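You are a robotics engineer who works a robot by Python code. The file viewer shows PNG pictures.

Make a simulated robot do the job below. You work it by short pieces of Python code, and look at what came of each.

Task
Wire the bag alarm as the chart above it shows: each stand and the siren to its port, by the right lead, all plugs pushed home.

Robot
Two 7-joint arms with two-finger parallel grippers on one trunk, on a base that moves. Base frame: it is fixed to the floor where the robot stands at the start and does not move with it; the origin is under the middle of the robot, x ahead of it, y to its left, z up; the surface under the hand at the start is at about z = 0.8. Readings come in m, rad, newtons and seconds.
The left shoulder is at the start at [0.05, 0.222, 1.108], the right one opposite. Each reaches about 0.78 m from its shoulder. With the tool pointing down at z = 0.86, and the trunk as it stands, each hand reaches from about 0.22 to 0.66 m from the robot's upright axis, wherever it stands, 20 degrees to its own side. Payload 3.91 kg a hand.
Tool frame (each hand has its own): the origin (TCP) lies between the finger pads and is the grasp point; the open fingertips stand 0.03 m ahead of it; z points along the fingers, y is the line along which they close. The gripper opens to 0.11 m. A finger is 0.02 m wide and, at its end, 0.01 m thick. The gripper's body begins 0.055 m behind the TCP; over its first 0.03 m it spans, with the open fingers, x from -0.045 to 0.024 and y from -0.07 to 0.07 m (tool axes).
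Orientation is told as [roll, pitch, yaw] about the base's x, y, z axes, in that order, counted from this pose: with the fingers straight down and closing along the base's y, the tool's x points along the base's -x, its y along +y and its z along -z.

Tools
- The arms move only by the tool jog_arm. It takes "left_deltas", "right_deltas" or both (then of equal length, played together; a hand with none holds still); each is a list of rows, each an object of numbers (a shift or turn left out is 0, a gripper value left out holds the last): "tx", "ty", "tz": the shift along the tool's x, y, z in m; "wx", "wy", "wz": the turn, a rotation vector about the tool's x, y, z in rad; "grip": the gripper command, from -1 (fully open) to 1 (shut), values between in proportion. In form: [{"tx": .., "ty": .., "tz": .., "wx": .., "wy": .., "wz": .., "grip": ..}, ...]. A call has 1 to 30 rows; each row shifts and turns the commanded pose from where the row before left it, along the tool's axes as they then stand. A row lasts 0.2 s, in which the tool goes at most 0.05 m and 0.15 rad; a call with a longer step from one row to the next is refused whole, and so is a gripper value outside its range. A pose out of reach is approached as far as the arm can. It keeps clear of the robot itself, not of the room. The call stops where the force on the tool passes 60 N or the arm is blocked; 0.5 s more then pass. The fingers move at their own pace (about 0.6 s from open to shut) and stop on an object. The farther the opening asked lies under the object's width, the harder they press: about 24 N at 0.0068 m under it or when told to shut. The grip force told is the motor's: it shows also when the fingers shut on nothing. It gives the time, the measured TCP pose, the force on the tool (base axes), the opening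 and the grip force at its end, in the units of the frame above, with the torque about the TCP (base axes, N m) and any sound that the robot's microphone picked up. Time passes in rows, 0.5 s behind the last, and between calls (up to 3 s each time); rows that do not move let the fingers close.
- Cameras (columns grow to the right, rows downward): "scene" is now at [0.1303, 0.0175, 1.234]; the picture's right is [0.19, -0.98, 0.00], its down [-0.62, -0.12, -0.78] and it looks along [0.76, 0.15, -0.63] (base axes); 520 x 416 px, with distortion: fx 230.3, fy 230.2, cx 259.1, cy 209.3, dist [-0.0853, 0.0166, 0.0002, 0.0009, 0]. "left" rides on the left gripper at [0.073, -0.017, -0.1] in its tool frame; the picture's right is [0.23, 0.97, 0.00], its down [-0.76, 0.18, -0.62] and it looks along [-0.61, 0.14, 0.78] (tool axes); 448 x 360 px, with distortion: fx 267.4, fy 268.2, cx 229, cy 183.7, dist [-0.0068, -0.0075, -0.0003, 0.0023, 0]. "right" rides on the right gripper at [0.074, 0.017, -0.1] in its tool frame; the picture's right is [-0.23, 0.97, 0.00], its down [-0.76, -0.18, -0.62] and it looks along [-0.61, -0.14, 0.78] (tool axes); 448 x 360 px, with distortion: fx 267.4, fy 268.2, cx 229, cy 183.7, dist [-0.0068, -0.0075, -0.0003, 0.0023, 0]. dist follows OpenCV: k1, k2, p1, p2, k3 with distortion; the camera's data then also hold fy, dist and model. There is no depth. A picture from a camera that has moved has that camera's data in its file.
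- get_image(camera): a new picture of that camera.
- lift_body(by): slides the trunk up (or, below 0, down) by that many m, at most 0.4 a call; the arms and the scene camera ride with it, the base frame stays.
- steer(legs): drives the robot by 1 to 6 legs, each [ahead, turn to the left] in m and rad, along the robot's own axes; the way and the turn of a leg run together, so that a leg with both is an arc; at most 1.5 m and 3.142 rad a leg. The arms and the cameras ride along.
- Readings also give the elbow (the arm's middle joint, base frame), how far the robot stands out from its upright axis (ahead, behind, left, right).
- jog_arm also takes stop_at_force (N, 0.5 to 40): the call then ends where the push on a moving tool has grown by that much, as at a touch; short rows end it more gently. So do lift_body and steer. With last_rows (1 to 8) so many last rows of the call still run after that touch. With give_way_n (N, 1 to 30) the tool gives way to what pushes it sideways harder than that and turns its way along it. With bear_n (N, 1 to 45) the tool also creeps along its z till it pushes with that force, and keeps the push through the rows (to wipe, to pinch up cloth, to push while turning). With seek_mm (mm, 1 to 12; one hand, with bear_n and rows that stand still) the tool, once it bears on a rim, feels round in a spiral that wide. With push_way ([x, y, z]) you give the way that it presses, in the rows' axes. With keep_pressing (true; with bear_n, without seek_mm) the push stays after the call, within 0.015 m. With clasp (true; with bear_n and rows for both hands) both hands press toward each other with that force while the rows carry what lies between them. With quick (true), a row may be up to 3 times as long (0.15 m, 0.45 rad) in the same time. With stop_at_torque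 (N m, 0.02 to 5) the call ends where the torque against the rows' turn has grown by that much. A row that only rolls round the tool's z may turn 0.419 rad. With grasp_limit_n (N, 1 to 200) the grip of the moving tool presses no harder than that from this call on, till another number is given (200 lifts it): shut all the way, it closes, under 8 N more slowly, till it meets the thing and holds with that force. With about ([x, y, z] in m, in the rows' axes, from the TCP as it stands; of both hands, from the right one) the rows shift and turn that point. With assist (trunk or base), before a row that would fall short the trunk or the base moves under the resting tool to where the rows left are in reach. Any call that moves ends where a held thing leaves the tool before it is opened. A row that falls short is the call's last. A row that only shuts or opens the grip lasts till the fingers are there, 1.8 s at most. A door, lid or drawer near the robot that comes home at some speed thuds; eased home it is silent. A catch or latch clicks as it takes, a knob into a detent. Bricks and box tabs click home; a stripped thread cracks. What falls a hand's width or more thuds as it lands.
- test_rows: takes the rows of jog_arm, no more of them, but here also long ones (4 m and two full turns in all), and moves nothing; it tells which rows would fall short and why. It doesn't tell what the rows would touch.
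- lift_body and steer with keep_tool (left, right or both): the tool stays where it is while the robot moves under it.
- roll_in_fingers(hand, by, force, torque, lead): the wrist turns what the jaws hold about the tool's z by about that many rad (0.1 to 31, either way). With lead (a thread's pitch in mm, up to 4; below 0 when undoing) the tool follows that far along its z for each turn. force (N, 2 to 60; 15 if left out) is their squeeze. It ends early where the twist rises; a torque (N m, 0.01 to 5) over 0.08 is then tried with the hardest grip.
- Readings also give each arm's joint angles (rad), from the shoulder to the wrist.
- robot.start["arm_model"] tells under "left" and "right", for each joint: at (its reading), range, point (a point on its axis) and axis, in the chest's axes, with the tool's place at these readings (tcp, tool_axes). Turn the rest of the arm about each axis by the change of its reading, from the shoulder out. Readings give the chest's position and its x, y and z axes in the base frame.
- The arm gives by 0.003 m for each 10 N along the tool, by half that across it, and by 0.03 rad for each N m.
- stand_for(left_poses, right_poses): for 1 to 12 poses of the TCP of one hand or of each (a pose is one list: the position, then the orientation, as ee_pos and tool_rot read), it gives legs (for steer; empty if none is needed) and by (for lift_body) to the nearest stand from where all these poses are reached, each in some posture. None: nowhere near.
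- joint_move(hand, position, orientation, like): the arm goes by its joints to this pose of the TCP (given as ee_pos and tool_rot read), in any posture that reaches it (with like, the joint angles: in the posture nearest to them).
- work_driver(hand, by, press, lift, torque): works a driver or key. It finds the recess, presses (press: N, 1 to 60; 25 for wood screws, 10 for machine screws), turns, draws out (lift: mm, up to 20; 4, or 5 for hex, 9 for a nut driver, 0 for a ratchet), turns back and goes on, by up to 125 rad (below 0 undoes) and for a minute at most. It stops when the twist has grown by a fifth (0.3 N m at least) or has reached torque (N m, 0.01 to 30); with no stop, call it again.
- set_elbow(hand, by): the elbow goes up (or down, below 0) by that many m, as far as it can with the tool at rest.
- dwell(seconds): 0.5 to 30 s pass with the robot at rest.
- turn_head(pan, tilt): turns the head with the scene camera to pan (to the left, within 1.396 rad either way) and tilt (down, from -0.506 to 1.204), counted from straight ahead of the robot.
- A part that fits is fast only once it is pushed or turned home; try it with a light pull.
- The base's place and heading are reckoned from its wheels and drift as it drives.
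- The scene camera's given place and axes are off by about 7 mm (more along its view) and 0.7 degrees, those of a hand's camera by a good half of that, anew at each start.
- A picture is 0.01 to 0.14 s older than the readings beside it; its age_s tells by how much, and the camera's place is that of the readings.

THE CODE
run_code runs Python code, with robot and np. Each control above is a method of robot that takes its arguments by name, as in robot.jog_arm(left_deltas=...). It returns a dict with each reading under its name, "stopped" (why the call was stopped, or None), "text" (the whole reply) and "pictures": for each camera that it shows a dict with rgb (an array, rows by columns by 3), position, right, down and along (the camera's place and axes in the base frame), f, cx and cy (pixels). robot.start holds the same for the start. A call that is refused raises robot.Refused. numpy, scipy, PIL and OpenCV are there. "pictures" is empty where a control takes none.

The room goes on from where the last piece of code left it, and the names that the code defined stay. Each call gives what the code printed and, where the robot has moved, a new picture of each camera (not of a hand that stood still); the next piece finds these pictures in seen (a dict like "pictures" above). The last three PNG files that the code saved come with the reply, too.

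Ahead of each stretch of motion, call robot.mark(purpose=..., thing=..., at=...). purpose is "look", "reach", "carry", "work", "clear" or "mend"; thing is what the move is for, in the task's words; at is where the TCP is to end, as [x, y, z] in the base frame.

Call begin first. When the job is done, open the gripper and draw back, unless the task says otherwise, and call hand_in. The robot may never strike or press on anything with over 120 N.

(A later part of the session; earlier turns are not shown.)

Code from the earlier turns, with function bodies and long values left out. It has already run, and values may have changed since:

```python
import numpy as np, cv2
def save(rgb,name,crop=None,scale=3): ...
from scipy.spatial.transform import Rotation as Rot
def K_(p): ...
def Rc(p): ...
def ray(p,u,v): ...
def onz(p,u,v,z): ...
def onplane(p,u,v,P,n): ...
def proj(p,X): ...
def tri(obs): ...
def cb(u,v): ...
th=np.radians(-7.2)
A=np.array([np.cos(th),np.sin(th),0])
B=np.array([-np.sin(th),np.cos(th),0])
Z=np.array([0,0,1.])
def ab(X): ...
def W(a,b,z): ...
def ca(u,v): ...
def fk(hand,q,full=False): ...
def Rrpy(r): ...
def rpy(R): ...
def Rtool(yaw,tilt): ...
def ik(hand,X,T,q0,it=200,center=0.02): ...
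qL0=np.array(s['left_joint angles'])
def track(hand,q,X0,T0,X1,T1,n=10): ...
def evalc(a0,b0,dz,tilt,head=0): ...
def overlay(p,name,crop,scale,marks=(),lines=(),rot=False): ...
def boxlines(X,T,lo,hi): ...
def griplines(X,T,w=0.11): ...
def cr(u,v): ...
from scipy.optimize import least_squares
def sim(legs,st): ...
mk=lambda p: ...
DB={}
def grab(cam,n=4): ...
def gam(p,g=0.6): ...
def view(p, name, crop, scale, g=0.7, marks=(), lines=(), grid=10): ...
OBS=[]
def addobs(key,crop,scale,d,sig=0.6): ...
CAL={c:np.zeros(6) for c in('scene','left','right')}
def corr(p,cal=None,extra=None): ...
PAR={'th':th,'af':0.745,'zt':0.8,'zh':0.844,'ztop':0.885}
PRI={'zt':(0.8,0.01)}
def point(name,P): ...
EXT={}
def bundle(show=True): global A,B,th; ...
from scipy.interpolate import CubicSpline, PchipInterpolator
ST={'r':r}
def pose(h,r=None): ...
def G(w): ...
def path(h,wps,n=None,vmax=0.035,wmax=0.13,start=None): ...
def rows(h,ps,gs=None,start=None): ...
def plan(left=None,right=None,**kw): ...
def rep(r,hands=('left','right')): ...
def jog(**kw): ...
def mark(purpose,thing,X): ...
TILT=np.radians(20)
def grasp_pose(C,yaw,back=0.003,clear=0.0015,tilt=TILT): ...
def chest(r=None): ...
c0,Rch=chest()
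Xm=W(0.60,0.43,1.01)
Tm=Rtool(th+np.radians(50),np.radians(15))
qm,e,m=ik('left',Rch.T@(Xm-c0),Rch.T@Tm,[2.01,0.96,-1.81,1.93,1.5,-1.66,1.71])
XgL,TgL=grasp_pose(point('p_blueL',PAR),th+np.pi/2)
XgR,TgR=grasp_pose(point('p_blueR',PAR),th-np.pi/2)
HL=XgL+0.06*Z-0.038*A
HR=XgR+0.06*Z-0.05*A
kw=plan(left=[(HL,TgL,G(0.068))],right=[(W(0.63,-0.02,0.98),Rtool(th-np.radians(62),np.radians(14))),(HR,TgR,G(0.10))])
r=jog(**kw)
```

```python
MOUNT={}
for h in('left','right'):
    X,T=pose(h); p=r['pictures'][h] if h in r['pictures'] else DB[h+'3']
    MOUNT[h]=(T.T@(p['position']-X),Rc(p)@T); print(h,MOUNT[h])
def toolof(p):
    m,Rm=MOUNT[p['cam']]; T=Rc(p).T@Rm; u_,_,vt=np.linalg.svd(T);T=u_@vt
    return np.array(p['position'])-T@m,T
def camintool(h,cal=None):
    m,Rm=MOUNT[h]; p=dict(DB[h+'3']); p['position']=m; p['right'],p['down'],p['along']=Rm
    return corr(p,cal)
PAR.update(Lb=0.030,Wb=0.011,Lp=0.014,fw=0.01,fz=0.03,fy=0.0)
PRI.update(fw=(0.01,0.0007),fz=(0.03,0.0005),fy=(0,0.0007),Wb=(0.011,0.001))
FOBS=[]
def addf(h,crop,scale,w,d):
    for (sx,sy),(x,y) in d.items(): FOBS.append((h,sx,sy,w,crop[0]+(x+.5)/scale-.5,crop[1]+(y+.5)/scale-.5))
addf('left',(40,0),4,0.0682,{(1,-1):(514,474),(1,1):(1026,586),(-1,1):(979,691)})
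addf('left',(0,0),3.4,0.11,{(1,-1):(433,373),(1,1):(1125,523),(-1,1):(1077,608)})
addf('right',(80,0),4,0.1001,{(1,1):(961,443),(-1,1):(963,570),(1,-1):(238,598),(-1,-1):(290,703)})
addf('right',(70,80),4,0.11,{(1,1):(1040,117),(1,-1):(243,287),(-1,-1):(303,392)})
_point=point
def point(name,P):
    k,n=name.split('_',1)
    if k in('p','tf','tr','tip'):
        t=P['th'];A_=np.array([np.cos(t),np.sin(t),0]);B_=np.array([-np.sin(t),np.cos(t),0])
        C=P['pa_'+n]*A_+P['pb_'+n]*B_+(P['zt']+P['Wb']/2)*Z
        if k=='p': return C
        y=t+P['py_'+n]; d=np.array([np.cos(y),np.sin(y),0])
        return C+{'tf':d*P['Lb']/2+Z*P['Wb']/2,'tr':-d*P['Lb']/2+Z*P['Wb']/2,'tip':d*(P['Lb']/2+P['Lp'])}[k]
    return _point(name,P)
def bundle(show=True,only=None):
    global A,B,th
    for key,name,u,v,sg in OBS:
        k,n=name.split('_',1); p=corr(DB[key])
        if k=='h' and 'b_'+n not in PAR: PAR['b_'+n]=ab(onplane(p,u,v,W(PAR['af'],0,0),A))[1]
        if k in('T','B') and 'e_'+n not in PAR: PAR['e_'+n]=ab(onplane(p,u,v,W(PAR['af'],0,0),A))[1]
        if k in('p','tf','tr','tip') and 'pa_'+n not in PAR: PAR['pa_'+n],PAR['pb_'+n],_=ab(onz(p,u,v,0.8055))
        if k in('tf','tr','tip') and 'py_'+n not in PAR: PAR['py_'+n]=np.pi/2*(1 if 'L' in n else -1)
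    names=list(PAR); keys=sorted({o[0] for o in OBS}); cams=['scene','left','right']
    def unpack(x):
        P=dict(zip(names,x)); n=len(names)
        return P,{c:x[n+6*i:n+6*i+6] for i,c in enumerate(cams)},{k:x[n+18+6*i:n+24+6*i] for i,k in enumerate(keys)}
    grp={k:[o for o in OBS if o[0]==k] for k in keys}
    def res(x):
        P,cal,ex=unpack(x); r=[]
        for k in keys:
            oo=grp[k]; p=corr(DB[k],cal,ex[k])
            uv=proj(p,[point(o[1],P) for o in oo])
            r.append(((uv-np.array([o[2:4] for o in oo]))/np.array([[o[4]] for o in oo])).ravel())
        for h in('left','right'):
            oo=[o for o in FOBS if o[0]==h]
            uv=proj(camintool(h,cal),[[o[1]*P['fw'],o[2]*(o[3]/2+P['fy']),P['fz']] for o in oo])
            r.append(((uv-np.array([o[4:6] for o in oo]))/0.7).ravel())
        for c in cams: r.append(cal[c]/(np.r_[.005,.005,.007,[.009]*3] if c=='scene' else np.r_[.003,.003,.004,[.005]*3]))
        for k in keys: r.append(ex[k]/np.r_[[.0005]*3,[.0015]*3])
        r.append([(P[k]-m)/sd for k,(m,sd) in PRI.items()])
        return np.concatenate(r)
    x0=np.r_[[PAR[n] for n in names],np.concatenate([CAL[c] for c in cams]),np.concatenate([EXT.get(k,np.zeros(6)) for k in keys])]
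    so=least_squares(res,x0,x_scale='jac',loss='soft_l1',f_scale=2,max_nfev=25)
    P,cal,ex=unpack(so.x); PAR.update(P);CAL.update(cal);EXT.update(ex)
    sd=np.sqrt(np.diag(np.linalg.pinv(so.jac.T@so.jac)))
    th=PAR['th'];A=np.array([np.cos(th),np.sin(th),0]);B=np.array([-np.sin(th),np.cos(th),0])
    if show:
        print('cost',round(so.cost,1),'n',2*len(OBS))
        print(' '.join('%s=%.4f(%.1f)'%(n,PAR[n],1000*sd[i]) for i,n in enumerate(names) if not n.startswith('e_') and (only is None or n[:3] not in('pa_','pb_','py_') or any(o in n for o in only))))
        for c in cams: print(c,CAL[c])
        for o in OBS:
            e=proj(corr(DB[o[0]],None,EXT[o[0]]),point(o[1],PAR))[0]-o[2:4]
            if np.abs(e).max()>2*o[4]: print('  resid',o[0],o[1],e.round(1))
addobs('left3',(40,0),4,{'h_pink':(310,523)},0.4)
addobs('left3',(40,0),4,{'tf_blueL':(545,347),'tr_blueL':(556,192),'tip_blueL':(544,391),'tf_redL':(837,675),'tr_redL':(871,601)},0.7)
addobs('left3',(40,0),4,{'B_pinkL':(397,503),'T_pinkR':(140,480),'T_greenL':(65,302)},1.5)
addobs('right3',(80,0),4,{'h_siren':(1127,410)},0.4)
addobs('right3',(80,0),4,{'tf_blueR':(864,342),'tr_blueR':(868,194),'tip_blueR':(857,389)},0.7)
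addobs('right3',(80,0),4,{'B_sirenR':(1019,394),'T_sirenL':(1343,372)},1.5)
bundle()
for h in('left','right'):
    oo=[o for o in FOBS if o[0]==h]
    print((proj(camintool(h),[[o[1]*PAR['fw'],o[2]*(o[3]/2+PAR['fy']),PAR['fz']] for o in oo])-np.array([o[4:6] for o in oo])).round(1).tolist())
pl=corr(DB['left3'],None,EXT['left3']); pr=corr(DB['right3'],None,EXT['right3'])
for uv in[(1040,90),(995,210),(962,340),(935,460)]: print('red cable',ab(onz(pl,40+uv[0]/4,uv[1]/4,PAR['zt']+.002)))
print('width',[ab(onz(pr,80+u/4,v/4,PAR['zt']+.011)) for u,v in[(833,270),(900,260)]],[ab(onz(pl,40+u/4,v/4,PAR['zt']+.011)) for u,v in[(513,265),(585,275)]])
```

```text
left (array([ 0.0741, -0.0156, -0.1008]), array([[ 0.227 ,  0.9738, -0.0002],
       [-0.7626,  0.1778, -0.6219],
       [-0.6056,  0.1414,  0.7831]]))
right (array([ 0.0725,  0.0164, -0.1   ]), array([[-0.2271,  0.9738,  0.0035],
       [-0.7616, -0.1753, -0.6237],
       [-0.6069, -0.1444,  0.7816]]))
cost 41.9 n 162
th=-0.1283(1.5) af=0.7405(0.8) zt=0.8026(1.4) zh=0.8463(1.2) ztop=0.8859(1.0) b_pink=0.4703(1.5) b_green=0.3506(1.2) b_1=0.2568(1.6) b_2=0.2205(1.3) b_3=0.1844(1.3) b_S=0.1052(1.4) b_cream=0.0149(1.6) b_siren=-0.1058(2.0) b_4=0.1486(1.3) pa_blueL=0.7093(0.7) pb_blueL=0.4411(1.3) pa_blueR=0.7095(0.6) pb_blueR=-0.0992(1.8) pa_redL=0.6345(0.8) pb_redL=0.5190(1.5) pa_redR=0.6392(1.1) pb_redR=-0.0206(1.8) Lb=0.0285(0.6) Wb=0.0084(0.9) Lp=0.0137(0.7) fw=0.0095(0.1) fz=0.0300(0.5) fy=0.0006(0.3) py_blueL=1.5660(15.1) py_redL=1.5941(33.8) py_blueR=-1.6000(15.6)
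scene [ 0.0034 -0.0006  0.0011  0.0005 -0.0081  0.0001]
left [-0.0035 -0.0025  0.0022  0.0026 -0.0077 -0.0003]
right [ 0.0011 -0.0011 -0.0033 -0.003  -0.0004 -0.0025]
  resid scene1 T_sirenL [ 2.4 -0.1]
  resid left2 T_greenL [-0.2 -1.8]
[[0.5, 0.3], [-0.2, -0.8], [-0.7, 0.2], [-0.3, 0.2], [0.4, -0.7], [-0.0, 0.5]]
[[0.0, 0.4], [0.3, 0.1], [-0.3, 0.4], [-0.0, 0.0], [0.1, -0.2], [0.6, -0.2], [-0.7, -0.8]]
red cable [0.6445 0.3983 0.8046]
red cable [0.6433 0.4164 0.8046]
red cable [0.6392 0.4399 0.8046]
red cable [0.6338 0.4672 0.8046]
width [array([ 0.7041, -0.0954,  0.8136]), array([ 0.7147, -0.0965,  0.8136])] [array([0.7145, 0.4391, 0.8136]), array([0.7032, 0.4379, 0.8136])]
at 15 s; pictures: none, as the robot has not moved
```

```python
for h,sg in(('left',1),('right',-1)):
    Rm=np.array([[sg*0.2275,0.9738,0],[-0.7618,sg*0.178,-0.6228],[-0.6066,sg*0.1417,0.7823]]); u_,_,vt=np.linalg.svd(Rm)
    MOUNT[h]=(np.array([0.0733 if h=='left' else 0.0736,-sg*0.017,-0.1002]),u_@vt)
bundle()
view(DB['right3'],'a.png',(0,160,448,360),3.4,g=0.4,grid=20)
view(DB['left3'],'b.png',(0,160,448,360),3.4,g=0.4,grid=20)
view(DB['scene3'],'c.png',(160,110,280,240),8,g=0.6,grid=20)
```

```text
cost 41.4 n 162
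th=-0.1279(1.5) af=0.7401(0.8) zt=0.8020(1.4) zh=0.8458(1.2) ztop=0.8856(1.0) b_pink=0.4698(1.5) b_green=0.3495(1.2) b_1=0.2559(1.6) b_2=0.2194(1.3) b_3=0.1833(1.3) b_S=0.1041(1.4) b_cream=0.0137(1.6) b_siren=-0.1074(1.9) b_4=0.1474(1.3) pa_blueL=0.7086(0.7) pb_blueL=0.4403(1.3) pa_blueR=0.7089(0.6) pb_blueR=-0.1006(1.7) pa_redL=0.6335(0.8) pb_redL=0.5187(1.5) pa_redR=0.6388(1.1) pb_redR=-0.0221(1.8) Lb=0.0286(0.6) Wb=0.0084(0.9) Lp=0.0136(0.7) fw=0.0095(0.1) fz=0.0300(0.5) fy=0.0008(0.3) py_blueL=1.5637(15.1) py_redL=1.5907(33.5) py_blueR=-1.6002(15.6)
scene [ 0.0041 -0.0004 -0.0001  0.0013 -0.0077  0.0002]
left [-0.0015 -0.0024  0.0008  0.0011 -0.0045  0.0003]
right [ 0.0002  0.0004 -0.0029 -0.0069 -0.0006 -0.0013]
  resid scene1 T_sirenL [ 2.5 -0.1]
  resid left2 T_greenL [-0.3 -1.9]
  resid left3 B_pinkL [-0.3  3. ]
at 15 s; pictures: a.png, b.png, c.png
```

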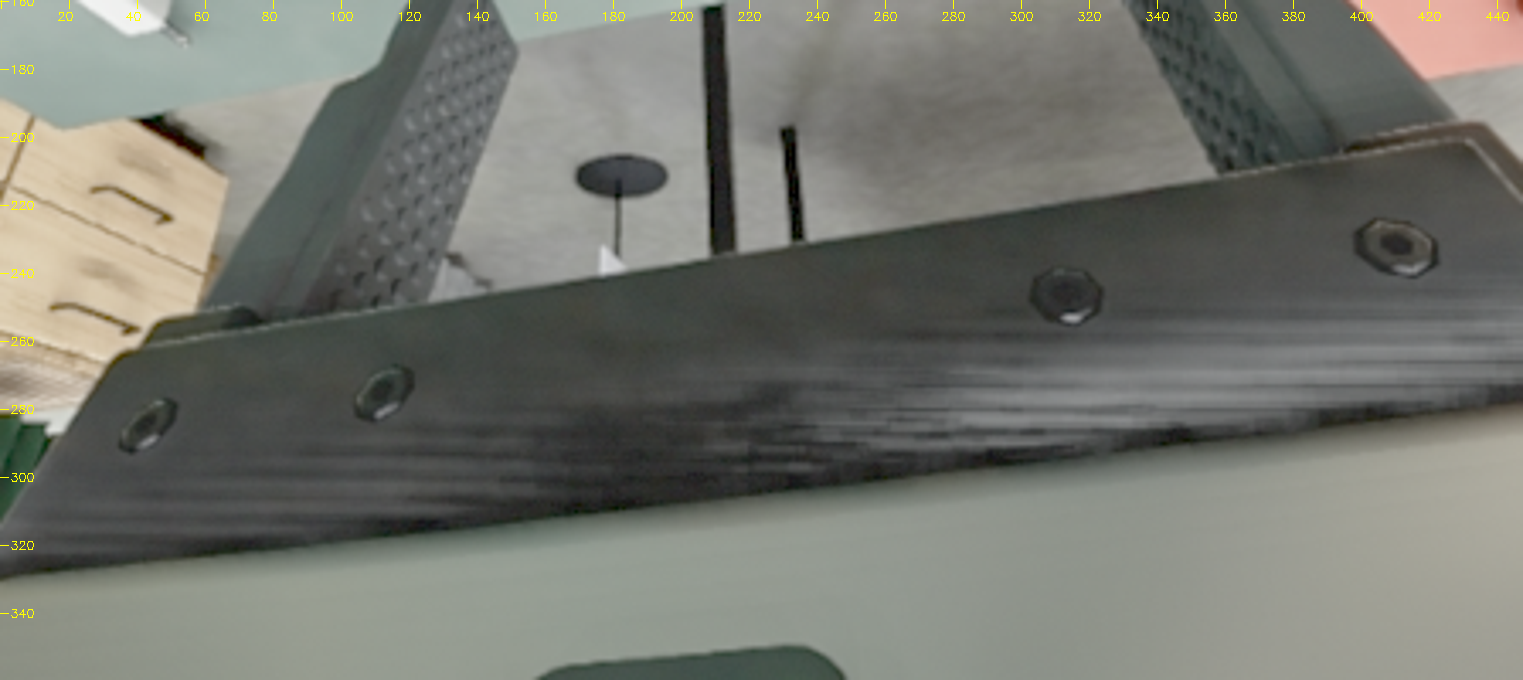

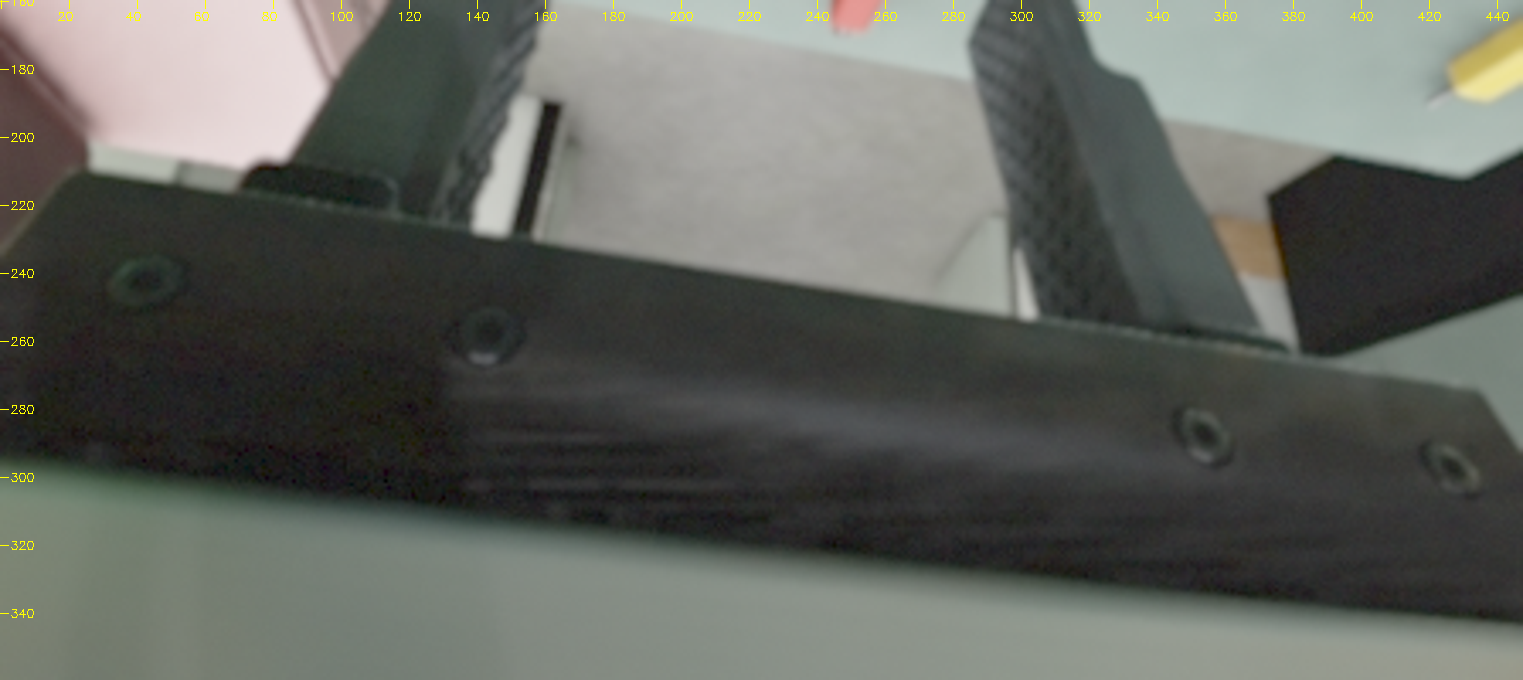

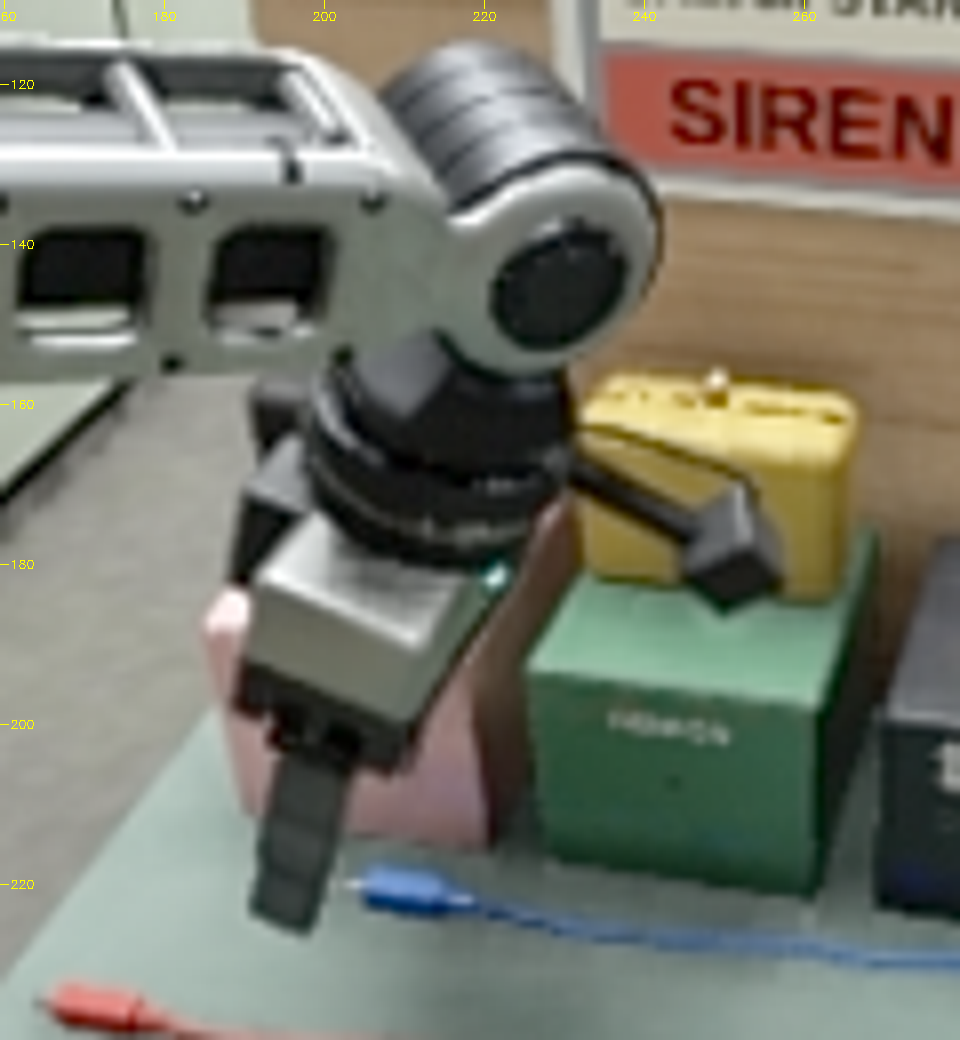

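```python
for h,pp in(('right',[(118,355),(1470,140)]),('left',[(75,171),(1480,390)])):
    c=camintool(h)
    for x,y in pp:
        print(h,onplane(c,x/3.4,160+y/3.4,[0,0,-0.055],Z),onplane(c,x/3.4,160+y/3.4,[0.02,0,0],np.array([1,0,0])))
for h in('left','right'):
    print(h,'ee',ab(pose(h)[0]),'from cam',ab(toolof(DB[h+'3'])[0]),'ext',EXT[h+'3'],'cmd',ab(HL if h=='left' else HR))
```

```text
right [ 0.0219 -0.055  -0.055 ] [ 0.02   -0.0576 -0.0533]
right [ 0.0221  0.0553 -0.055 ] [ 0.02    0.0568 -0.0531]
left [ 0.0228 -0.0545 -0.055 ] [ 0.02   -0.0564 -0.0527]
left [ 0.022   0.0542 -0.055 ] [ 0.02    0.057  -0.0534]
left ee [0.6703 0.4299 0.8952] from cam [0.669  0.4289 0.8954] ext [ 0.0003 -0.      0.0001 -0.0001  0.0004 -0.0002] cmd [0.6709 0.4281 0.8955]
right ee [ 0.6605 -0.0867  0.8946] from cam [ 0.6595 -0.0878  0.8948] ext [ 0.0001 -0.0001  0.0002  0.0005 -0.0002 -0.0001] cmd [ 0.6585 -0.0866  0.8955]
at 15 s; pictures: none, as the robot has not moved
```

```python
CMD={'left':(HL,TgL),'right':(HR,TgR)}
def tip2tcp(tip,T): return tip-0.03*T[:,2]
zt=PAR['zt']; hz=0.01*np.sin(TILT)
TL=Rot.from_rotvec(-np.radians(2)*B).as_matrix()@Rtool(th+np.pi/2,TILT); print('lean',ab(TL[:,2]))
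TR=Rtool(th-np.pi/2,TILT)
XL=tip2tcp(W(0.686,PAR['pb_blueL']-0.003,zt+hz+0.0013+0.003),TL)
XR=tip2tcp(W(0.680,PAR['pb_blueR']+0.003,zt+hz+0.004),TR)
def est(h,key):
    X,T=toolof(DB[key]); return X+EXT.get(key,np.zeros(6))[:3],T
ps={h:path(h,[(X+0.025*Z,T),(X,T)],n=7,start=est(h,h+'3')) for h,X,T in(('left',XL,TL),('right',XR,TR))}
kw={h+'_deltas':rows(h,*ps[h],start=est(h,h+'3')) for h in ps}
kw['left_deltas'][0]['grip']=G(0.064); kw['right_deltas'][0]['grip']=G(0.08)
mark('reach','blue lead, both plugs',XR)
r=jog(**kw,stop_at_force=4)
print(ab(XL),ab(XR))
for c in ('left','right'): DB[c+'4']=grab(c)
view(DB['left4'],'b.png',(100,40,340,220),5,grid=20,marks=[proj(corr(DB['left4']),point(n+'_blueL',PAR))[0] for n in('tf','tr','tip')])
view(DB['right4'],'c.png',(130,40,370,220),5,grid=20,marks=[proj(corr(DB['right4']),point(n+'_blueR',PAR))[0] for n in('tf','tr','tip')])
```

```text
lean [ 0.0328  0.342  -0.9391]
t 18.2 stopped: None
  left abz [0.6854 0.4259 0.8377] rpy deg [ -2.4 -20.2  90.8] F [-0.4  0.8 -0.5] w 0.0647 0.0 q [1.566, 0.428, -1.906, 1.199, 1.405, -1.473, 2.365]
  right abz [ 0.6807 -0.0856  0.8384] rpy deg [  0.2 -20.1 -90.1] F [ 0.7 -0.2 -0.2] w 0.0801 0.0 q [1.491, 0.628, -1.759, 1.281, -1.836, 1.553, -0.85]
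  >> ["left joints allow a turn about the tool's z of: [5.236, -0.698]", "right joints allow a turn about the tool's z of: [3.84, -2.094]"]
[0.685  0.427  0.8379] [ 0.68   -0.0873  0.8376]
at 18 s; pictures: scene, right, left, b.png, c.png
```

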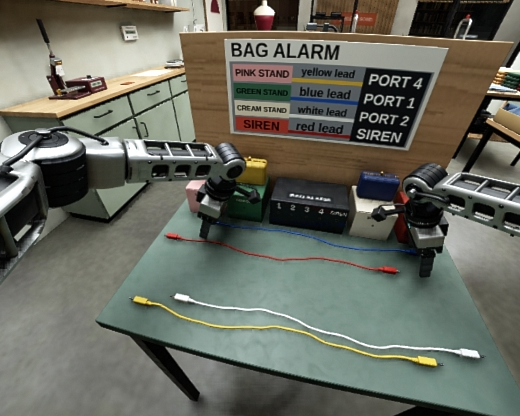

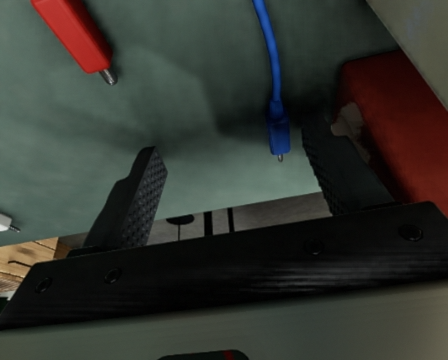

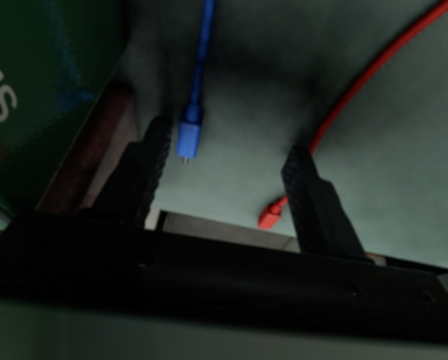

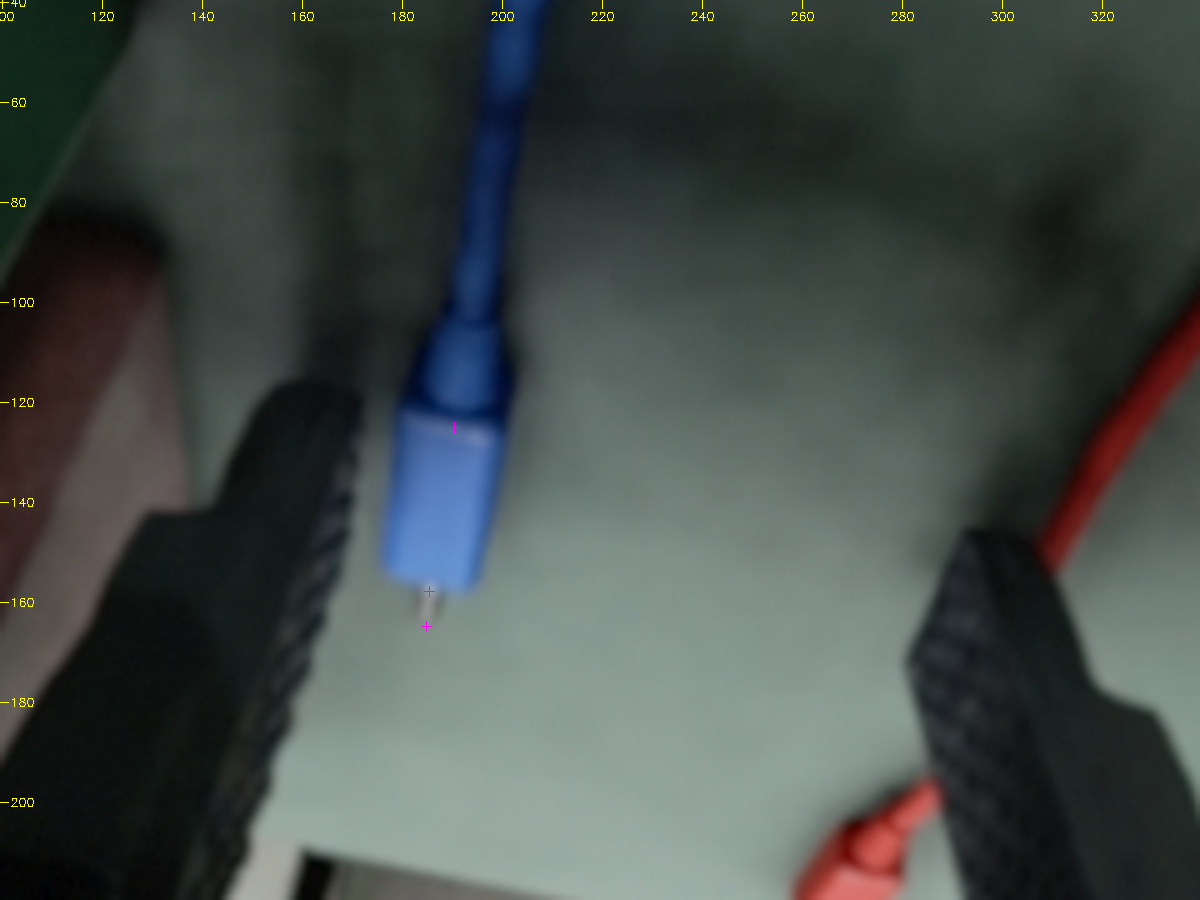

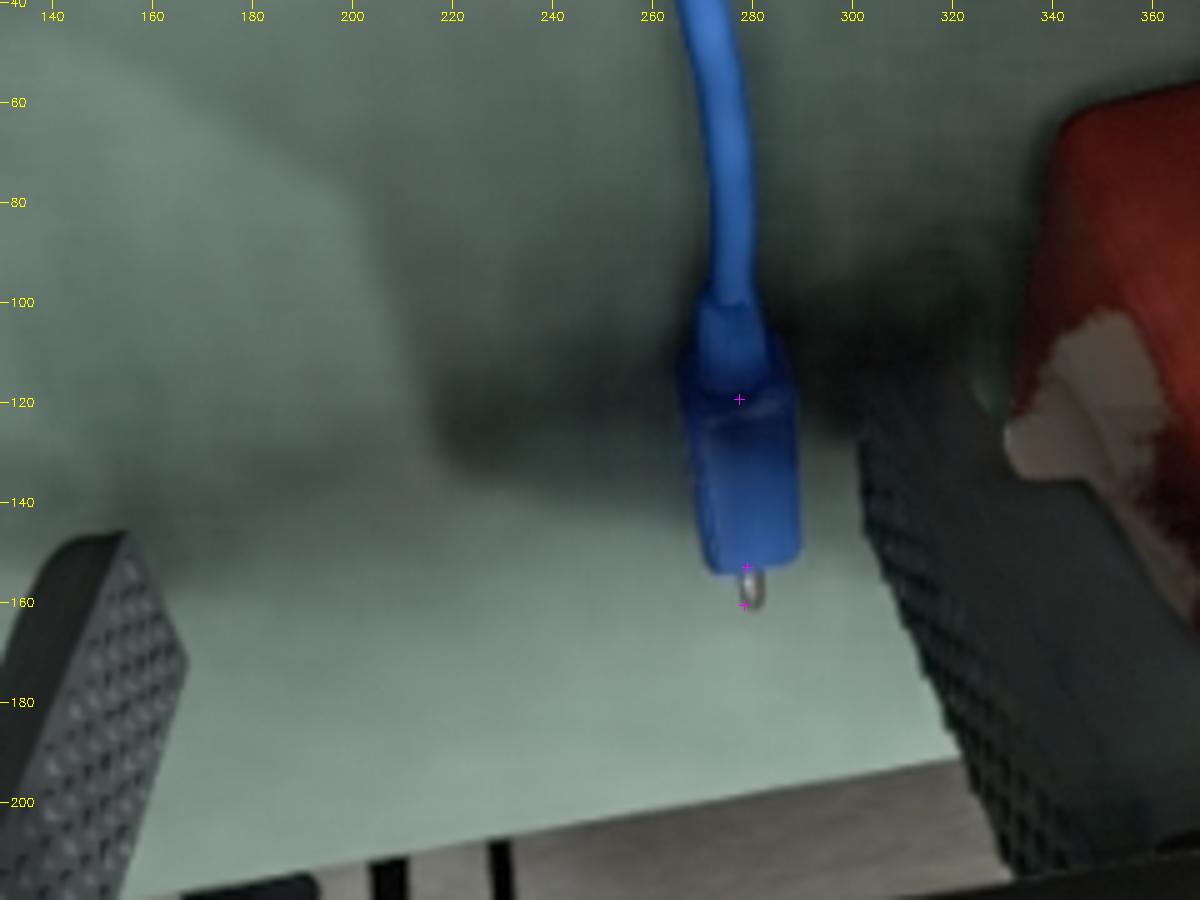

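```python
addobs('left4',(100,40),5,{'tf_blueL':(431,584),'tr_blueL':(452,428),'tip_blueL':(427,625)},0.7)
addobs('right4',(130,40),5,{'tf_blueR':(752,568),'tr_blueR':(741,413),'tip_blueR':(752,609)},0.7)
bundle(only=['blue'])
def shift(h,d,n=1,T=None,**extra):
    T=pose(h)[1] if T is None else T; t=T.T@np.array(d)/n
    return [dict(tx=float(t[0]),ty=float(t[1]),tz=float(t[2]),**extra) for _ in range(n)]
r=jog(right_deltas=shift('right',-0.009*Z,9,TR)+shift('right',0.0012*Z,1,TR),stop_at_force=2,last_rows=1)
print(r['text'])
```

```text
cost 45.2 n 174
th=-0.1276(1.3) af=0.7403(0.6) zt=0.8021(1.2) zh=0.8460(1.0) ztop=0.8857(0.9) b_pink=0.4694(1.3) b_green=0.3491(1.1) b_1=0.2555(1.5) b_2=0.2190(1.1) b_3=0.1829(1.2) b_S=0.1037(1.2) b_cream=0.0132(1.4) b_siren=-0.1081(1.7) b_4=0.1470(1.2) pa_blueL=0.7088(0.6) pb_blueL=0.4398(1.2) pa_blueR=0.7090(0.4) pb_blueR=-0.1013(1.5) Lb=0.0280(0.5) Wb=0.0084(0.9) Lp=0.0141(0.7) fw=0.0095(0.1) fz=0.0300(0.5) fy=0.0009(0.3) py_blueL=1.5675(10.3) py_blueR=-1.5898(10.8)
scene [ 0.0041 -0.0004 -0.0003  0.0012 -0.0081  0.0004]
left [-0.0014 -0.0024  0.0006  0.0012 -0.0042  0.0006]
right [ 0.0003  0.0002 -0.0031 -0.0055 -0.0003 -0.0013]
  resid scene1 T_sirenL [ 2.5 -0.1]
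  resid left2 T_greenL [-0.3 -1.9]
  resid left3 B_pinkL [-0.3  3.1]
t 21.1 stopped: None
  right abz [ 0.6797 -0.0869  0.8329] rpy deg [  0.2 -20.1 -90.1] F [-0.4  0.   0.2] w 0.0801 0.0 q [1.48, 0.627, -1.761, 1.278, -1.841, 1.543, -0.846]
  >> ["right joints allow a turn about the tool's z of: [4.189, -2.094]", 'a touch in row 9; it went on from row 10']
time_s: 21.1
left_ee_pos: [0.7342, 0.335, 0.8381]
left_tool_rot: [-0.042, -0.353, 1.456]
left_ft_force: [-0.1, 0.3, -0.2]
left_moment: [0.02, 0.01, -0.03]
left_grip_width: 0.0647
left_finger_force: 0.0
left_joint angles: [1.567, 0.429, -1.906, 1.201, 1.405, -1.473, 2.365]
left_elbow: [0.5218, 0.4654, 1.1031]
right_ee_pos: [0.6631, -0.1727, 0.8329]
right_tool_rot: [0.003, -0.351, -1.7]
right_ft_force: [-0.4, 0.1, 0.2]
right_moment: [0.0, 0.01, -0.02]
right_grip_width: 0.0801
right_finger_force: 0.0
right_joint angles: [1.48, 0.627, -1.761, 1.278, -1.841, 1.543, -0.846]
right_elbow: [0.42, -0.239, 1.0847]
right joints allow a turn about the tool's z of: [4.189, -2.094]
a touch in row 9; it went on from row 10
trunk travel left (down, up): [-0.353, 0.13]
robot x, y, heading: [0.1654, 0.1729, -0.1]
stands out: [0.605, 0.293, 0.401, 0.448]
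chest position: [0.1634, 0.173, 1.1098]
chest axes: [[0.9948, -0.1016, 0.0], [0.1016, 0.9948, 0.0], [0.0, 0.0, 1.0]]
head pan, tilt: [0.192, 0.682]
at 21 s; pictures: scene, right
```

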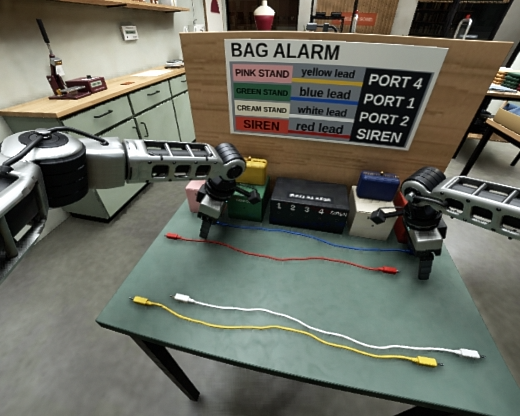

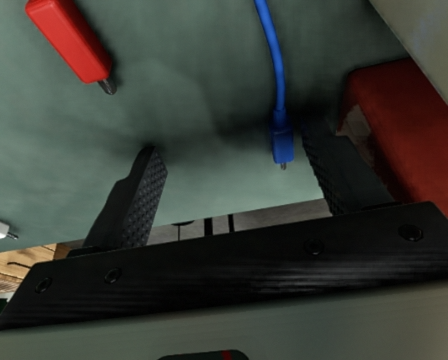

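```python
PRI['zt']=(0.8002,0.0004)
X0,T0=pose('left'); T1=Rtool(th+np.pi/2,TILT)
rv=Rot.from_matrix(T1@T0.T).as_rotvec()
seq=[(0,-.002,0,.058),(0,-.003,0,.048),(-.002,-.004,.5,.036),(-.004,-.0048,1,.024),(-.004,-.0048,1,.015),(-.004,-.0048,1,0),(-.004,-.0048,1,0),(-.004,-.0048,1,0)]
rl=rows('left',[(X0+a*A+z*Z,Rot.from_rotvec(rv*f).as_matrix()@T0) for a,z,f,w in seq],[G(w) for *_,w in seq])
rr=[{'grip':G(w)} for w in(.068,.054,.04,.026,.015,0,0,0)]
r=jog(left_deltas=rl,right_deltas=rr)
for c in ('left','right'): DB[c+'5']=grab(c)
view(DB['left5'],'b.png',(160,70,300,200),7,grid=10,g=0.5)
view(DB['right5'],'c.png',(160,70,300,200),7,grid=10,g=0.5)
```

```text
t 24.6 stopped: None
  left abz [0.6805 0.4275 0.8342] rpy deg [ -0.3 -19.8  90. ] F [-0.   0.1  0.1] w 0.0109 24.2 q [1.555, 0.429, -1.901, 1.187, 1.424, -1.487, 2.339]
  right abz [ 0.6797 -0.0869  0.8325] rpy deg [  0.2 -19.9 -90.1] F [-0.3 -0.1  0.3] w 0.0112 24.3 q [1.478, 0.627, -1.761, 1.278, -1.843, 1.541, -0.846]
  >> ["left joints allow a turn about the tool's z of: [5.236, -0.698]", "right joints allow a turn about the tool's z of: [4.189, -2.094]"]
at 25 s; pictures: scene, right, left, b.png, c.png
```

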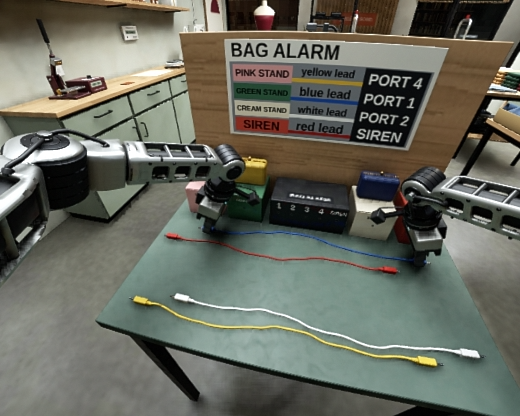

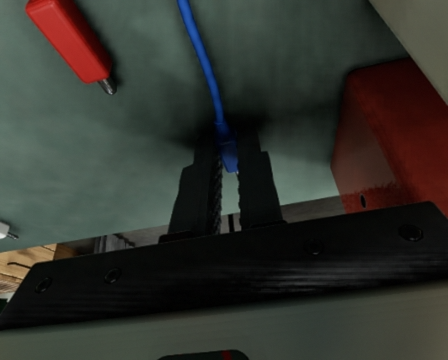

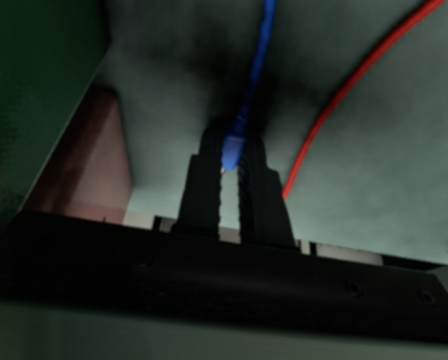

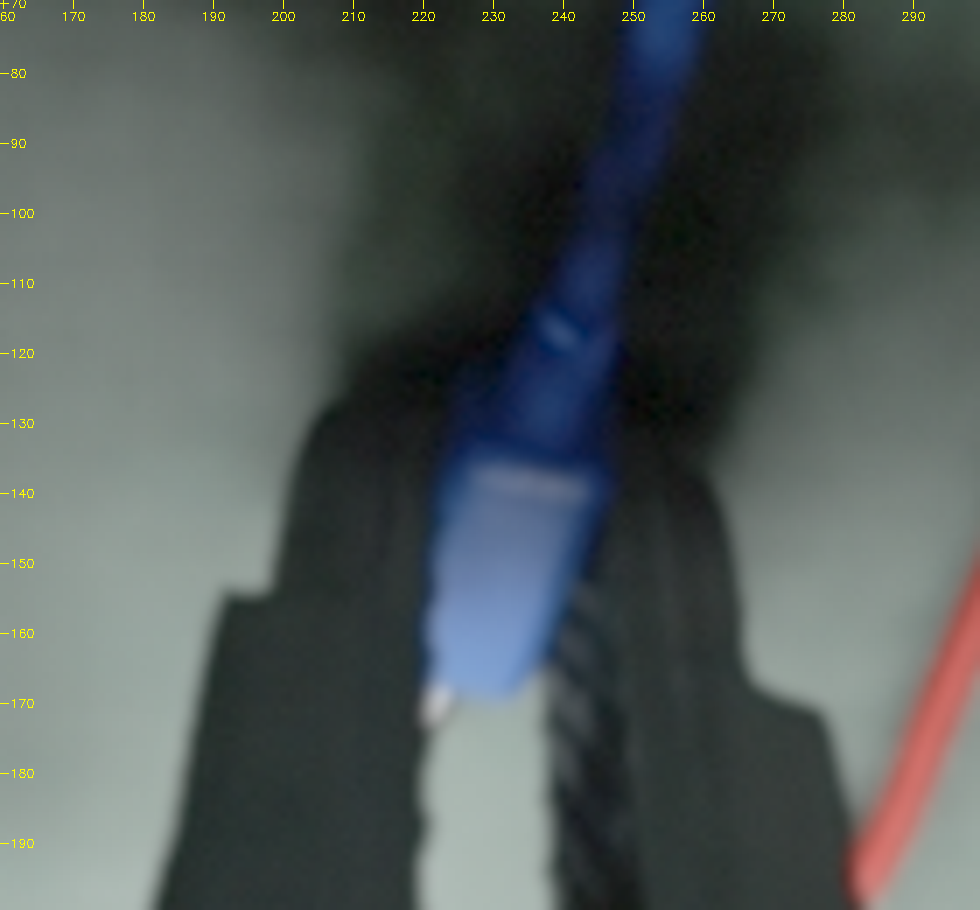

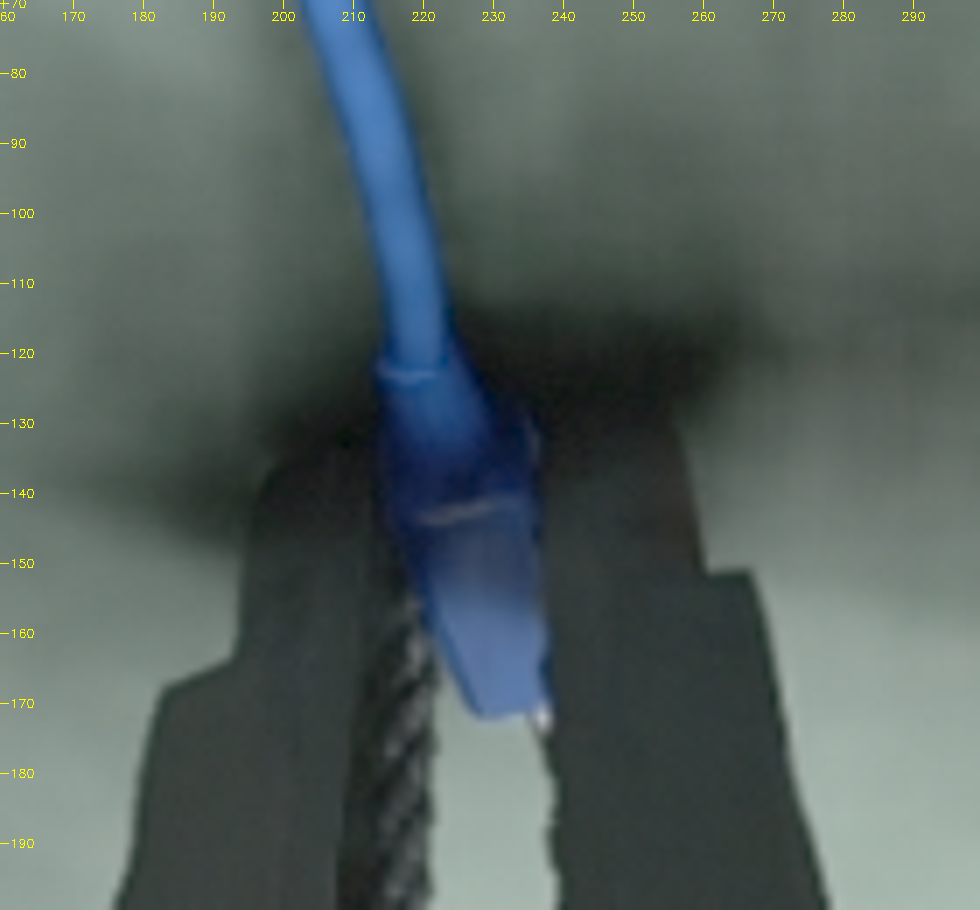

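```python
PRI['Wb']=(0.0112,0.0005)
bundle(show=False); print({k:round(PAR[k],4) for k in('zt','zh','af','Wb','Lp','Lb','th')})
TIP={}
def inhand(h,key,uv_tip,uv_tr,zc=None):
    X,T=toolof(DB[key]); X=(X+pose(h)[0])/2; c=camintool(h); up=T.T@Z
    zc=PAR['zt']+PAR['Wb']/2
    P=up*(zc-X[2]); Pt=up*(zc+PAR['Wb']/2-X[2])
    tip=onplane(c,*uv_tip,P,up); tr=onplane(c,*uv_tr,Pt,up)
    print(h,'tip',tip,'toprear',tr,'len',np.linalg.norm(tip-(tr-up*PAR['Wb']/2)),'tip by y=0',onplane(c,*uv_tip,[0,0,0],np.array([0,1,0])))
    return tip
px=lambda crop,sc,x,y:(crop[0]+(x+.5)/sc-.5,crop[1]+(y+.5)/sc-.5)
TIP['left']=inhand('left','left5',px((160,70),7,430,724),px((160,70),7,527,480))
TIP['right']=inhand('right','right5',px((160,70),7,548,733),px((160,70),7,470,510))
def at_tip(h,P,T): return P-T@TIP[h]
Tin=Rtool(th,TILT)
XL=at_tip('left',point('h_green',PAR)-0.018*A-0.005*B+0.002*Z,Tin)
XL0=pose('left')[0]; XR0=pose('right')[0]
XRw=W(0.645,0.06,0.885); TRw=Rtool(th-np.radians(25),TILT)
kw=plan(left=[(XL0+0.03*Z-0.008*A-0.012*B,Rtool(th+np.radians(78),TILT)),(W(0.662,0.375,0.882),Rtool(th+np.radians(30),TILT)),(XL,Tin)],
        right=[(XR0+0.035*Z-0.01*A+0.02*B,Rtool(th-np.radians(82),TILT)),(XRw,TRw)])
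print(len(kw['left_deltas']),robot.test_rows(**kw)['text'])
mark('carry','blue lead, left plug to the green stand',XL)
r=jog(**kw); print(ab(XL))
for c in ('left','right'): DB[c+'6']=grab(c)
view(DB['left6'],'b.png',(160,110,300,240),7,grid=10,g=0.5,marks=[proj(corr(DB['left6']),point('h_green',PAR))[0],proj(camintool('left'),TIP['left'])[0]])
view(DB['right6'],'c.png',(60,60,448,250),4,grid=20,g=0.5)
```

```text
{'zt': np.float64(0.8003), 'zh': np.float64(0.8448), 'af': np.float64(0.7407), 'Wb': np.float64(0.0101), 'Lp': np.float64(0.0149), 'Lb': np.float64(0.028), 'th': np.float64(-0.1274)}
left tip [-0.0251  0.      0.0397] toprear [ 0.0109 -0.0003  0.0213] len 0.040079702069656865 tip by y=0 [-0.0251  0.      0.0396]
right tip [-0.0273 -0.0002  0.0393] toprear [0.0073 0.0006 0.0213] len 0.038640913908808534 tip by y=0 [-0.0259  0.      0.0374]
14 every row is in reach
t 27.8 stopped: None
  left abz [0.6872 0.3434 0.8745] rpy deg [ -0.1 -19.8  -0. ] F [-0.4  0.7 -0.4] w 0.0109 24.4 q [1.66, 0.541, -1.885, 1.543, 1.347, -1.119, 1.063]
  right abz [0.6441 0.0626 0.8856] rpy deg [ -0.2 -20.1 -24.6] F [-0.1 -0.  -0.3] w 0.0112 24.0 q [1.593, 0.569, -1.756, 1.735, -1.936, 1.431, -1.464]
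  >> ["left joints allow a turn about the tool's z of: [4.014, -1.92]", "right joints allow a turn about the tool's z of: [4.887, -1.571]"]
[0.6856 0.3443 0.8755]
at 28 s; pictures: scene, right, left, b.png, c.png
```

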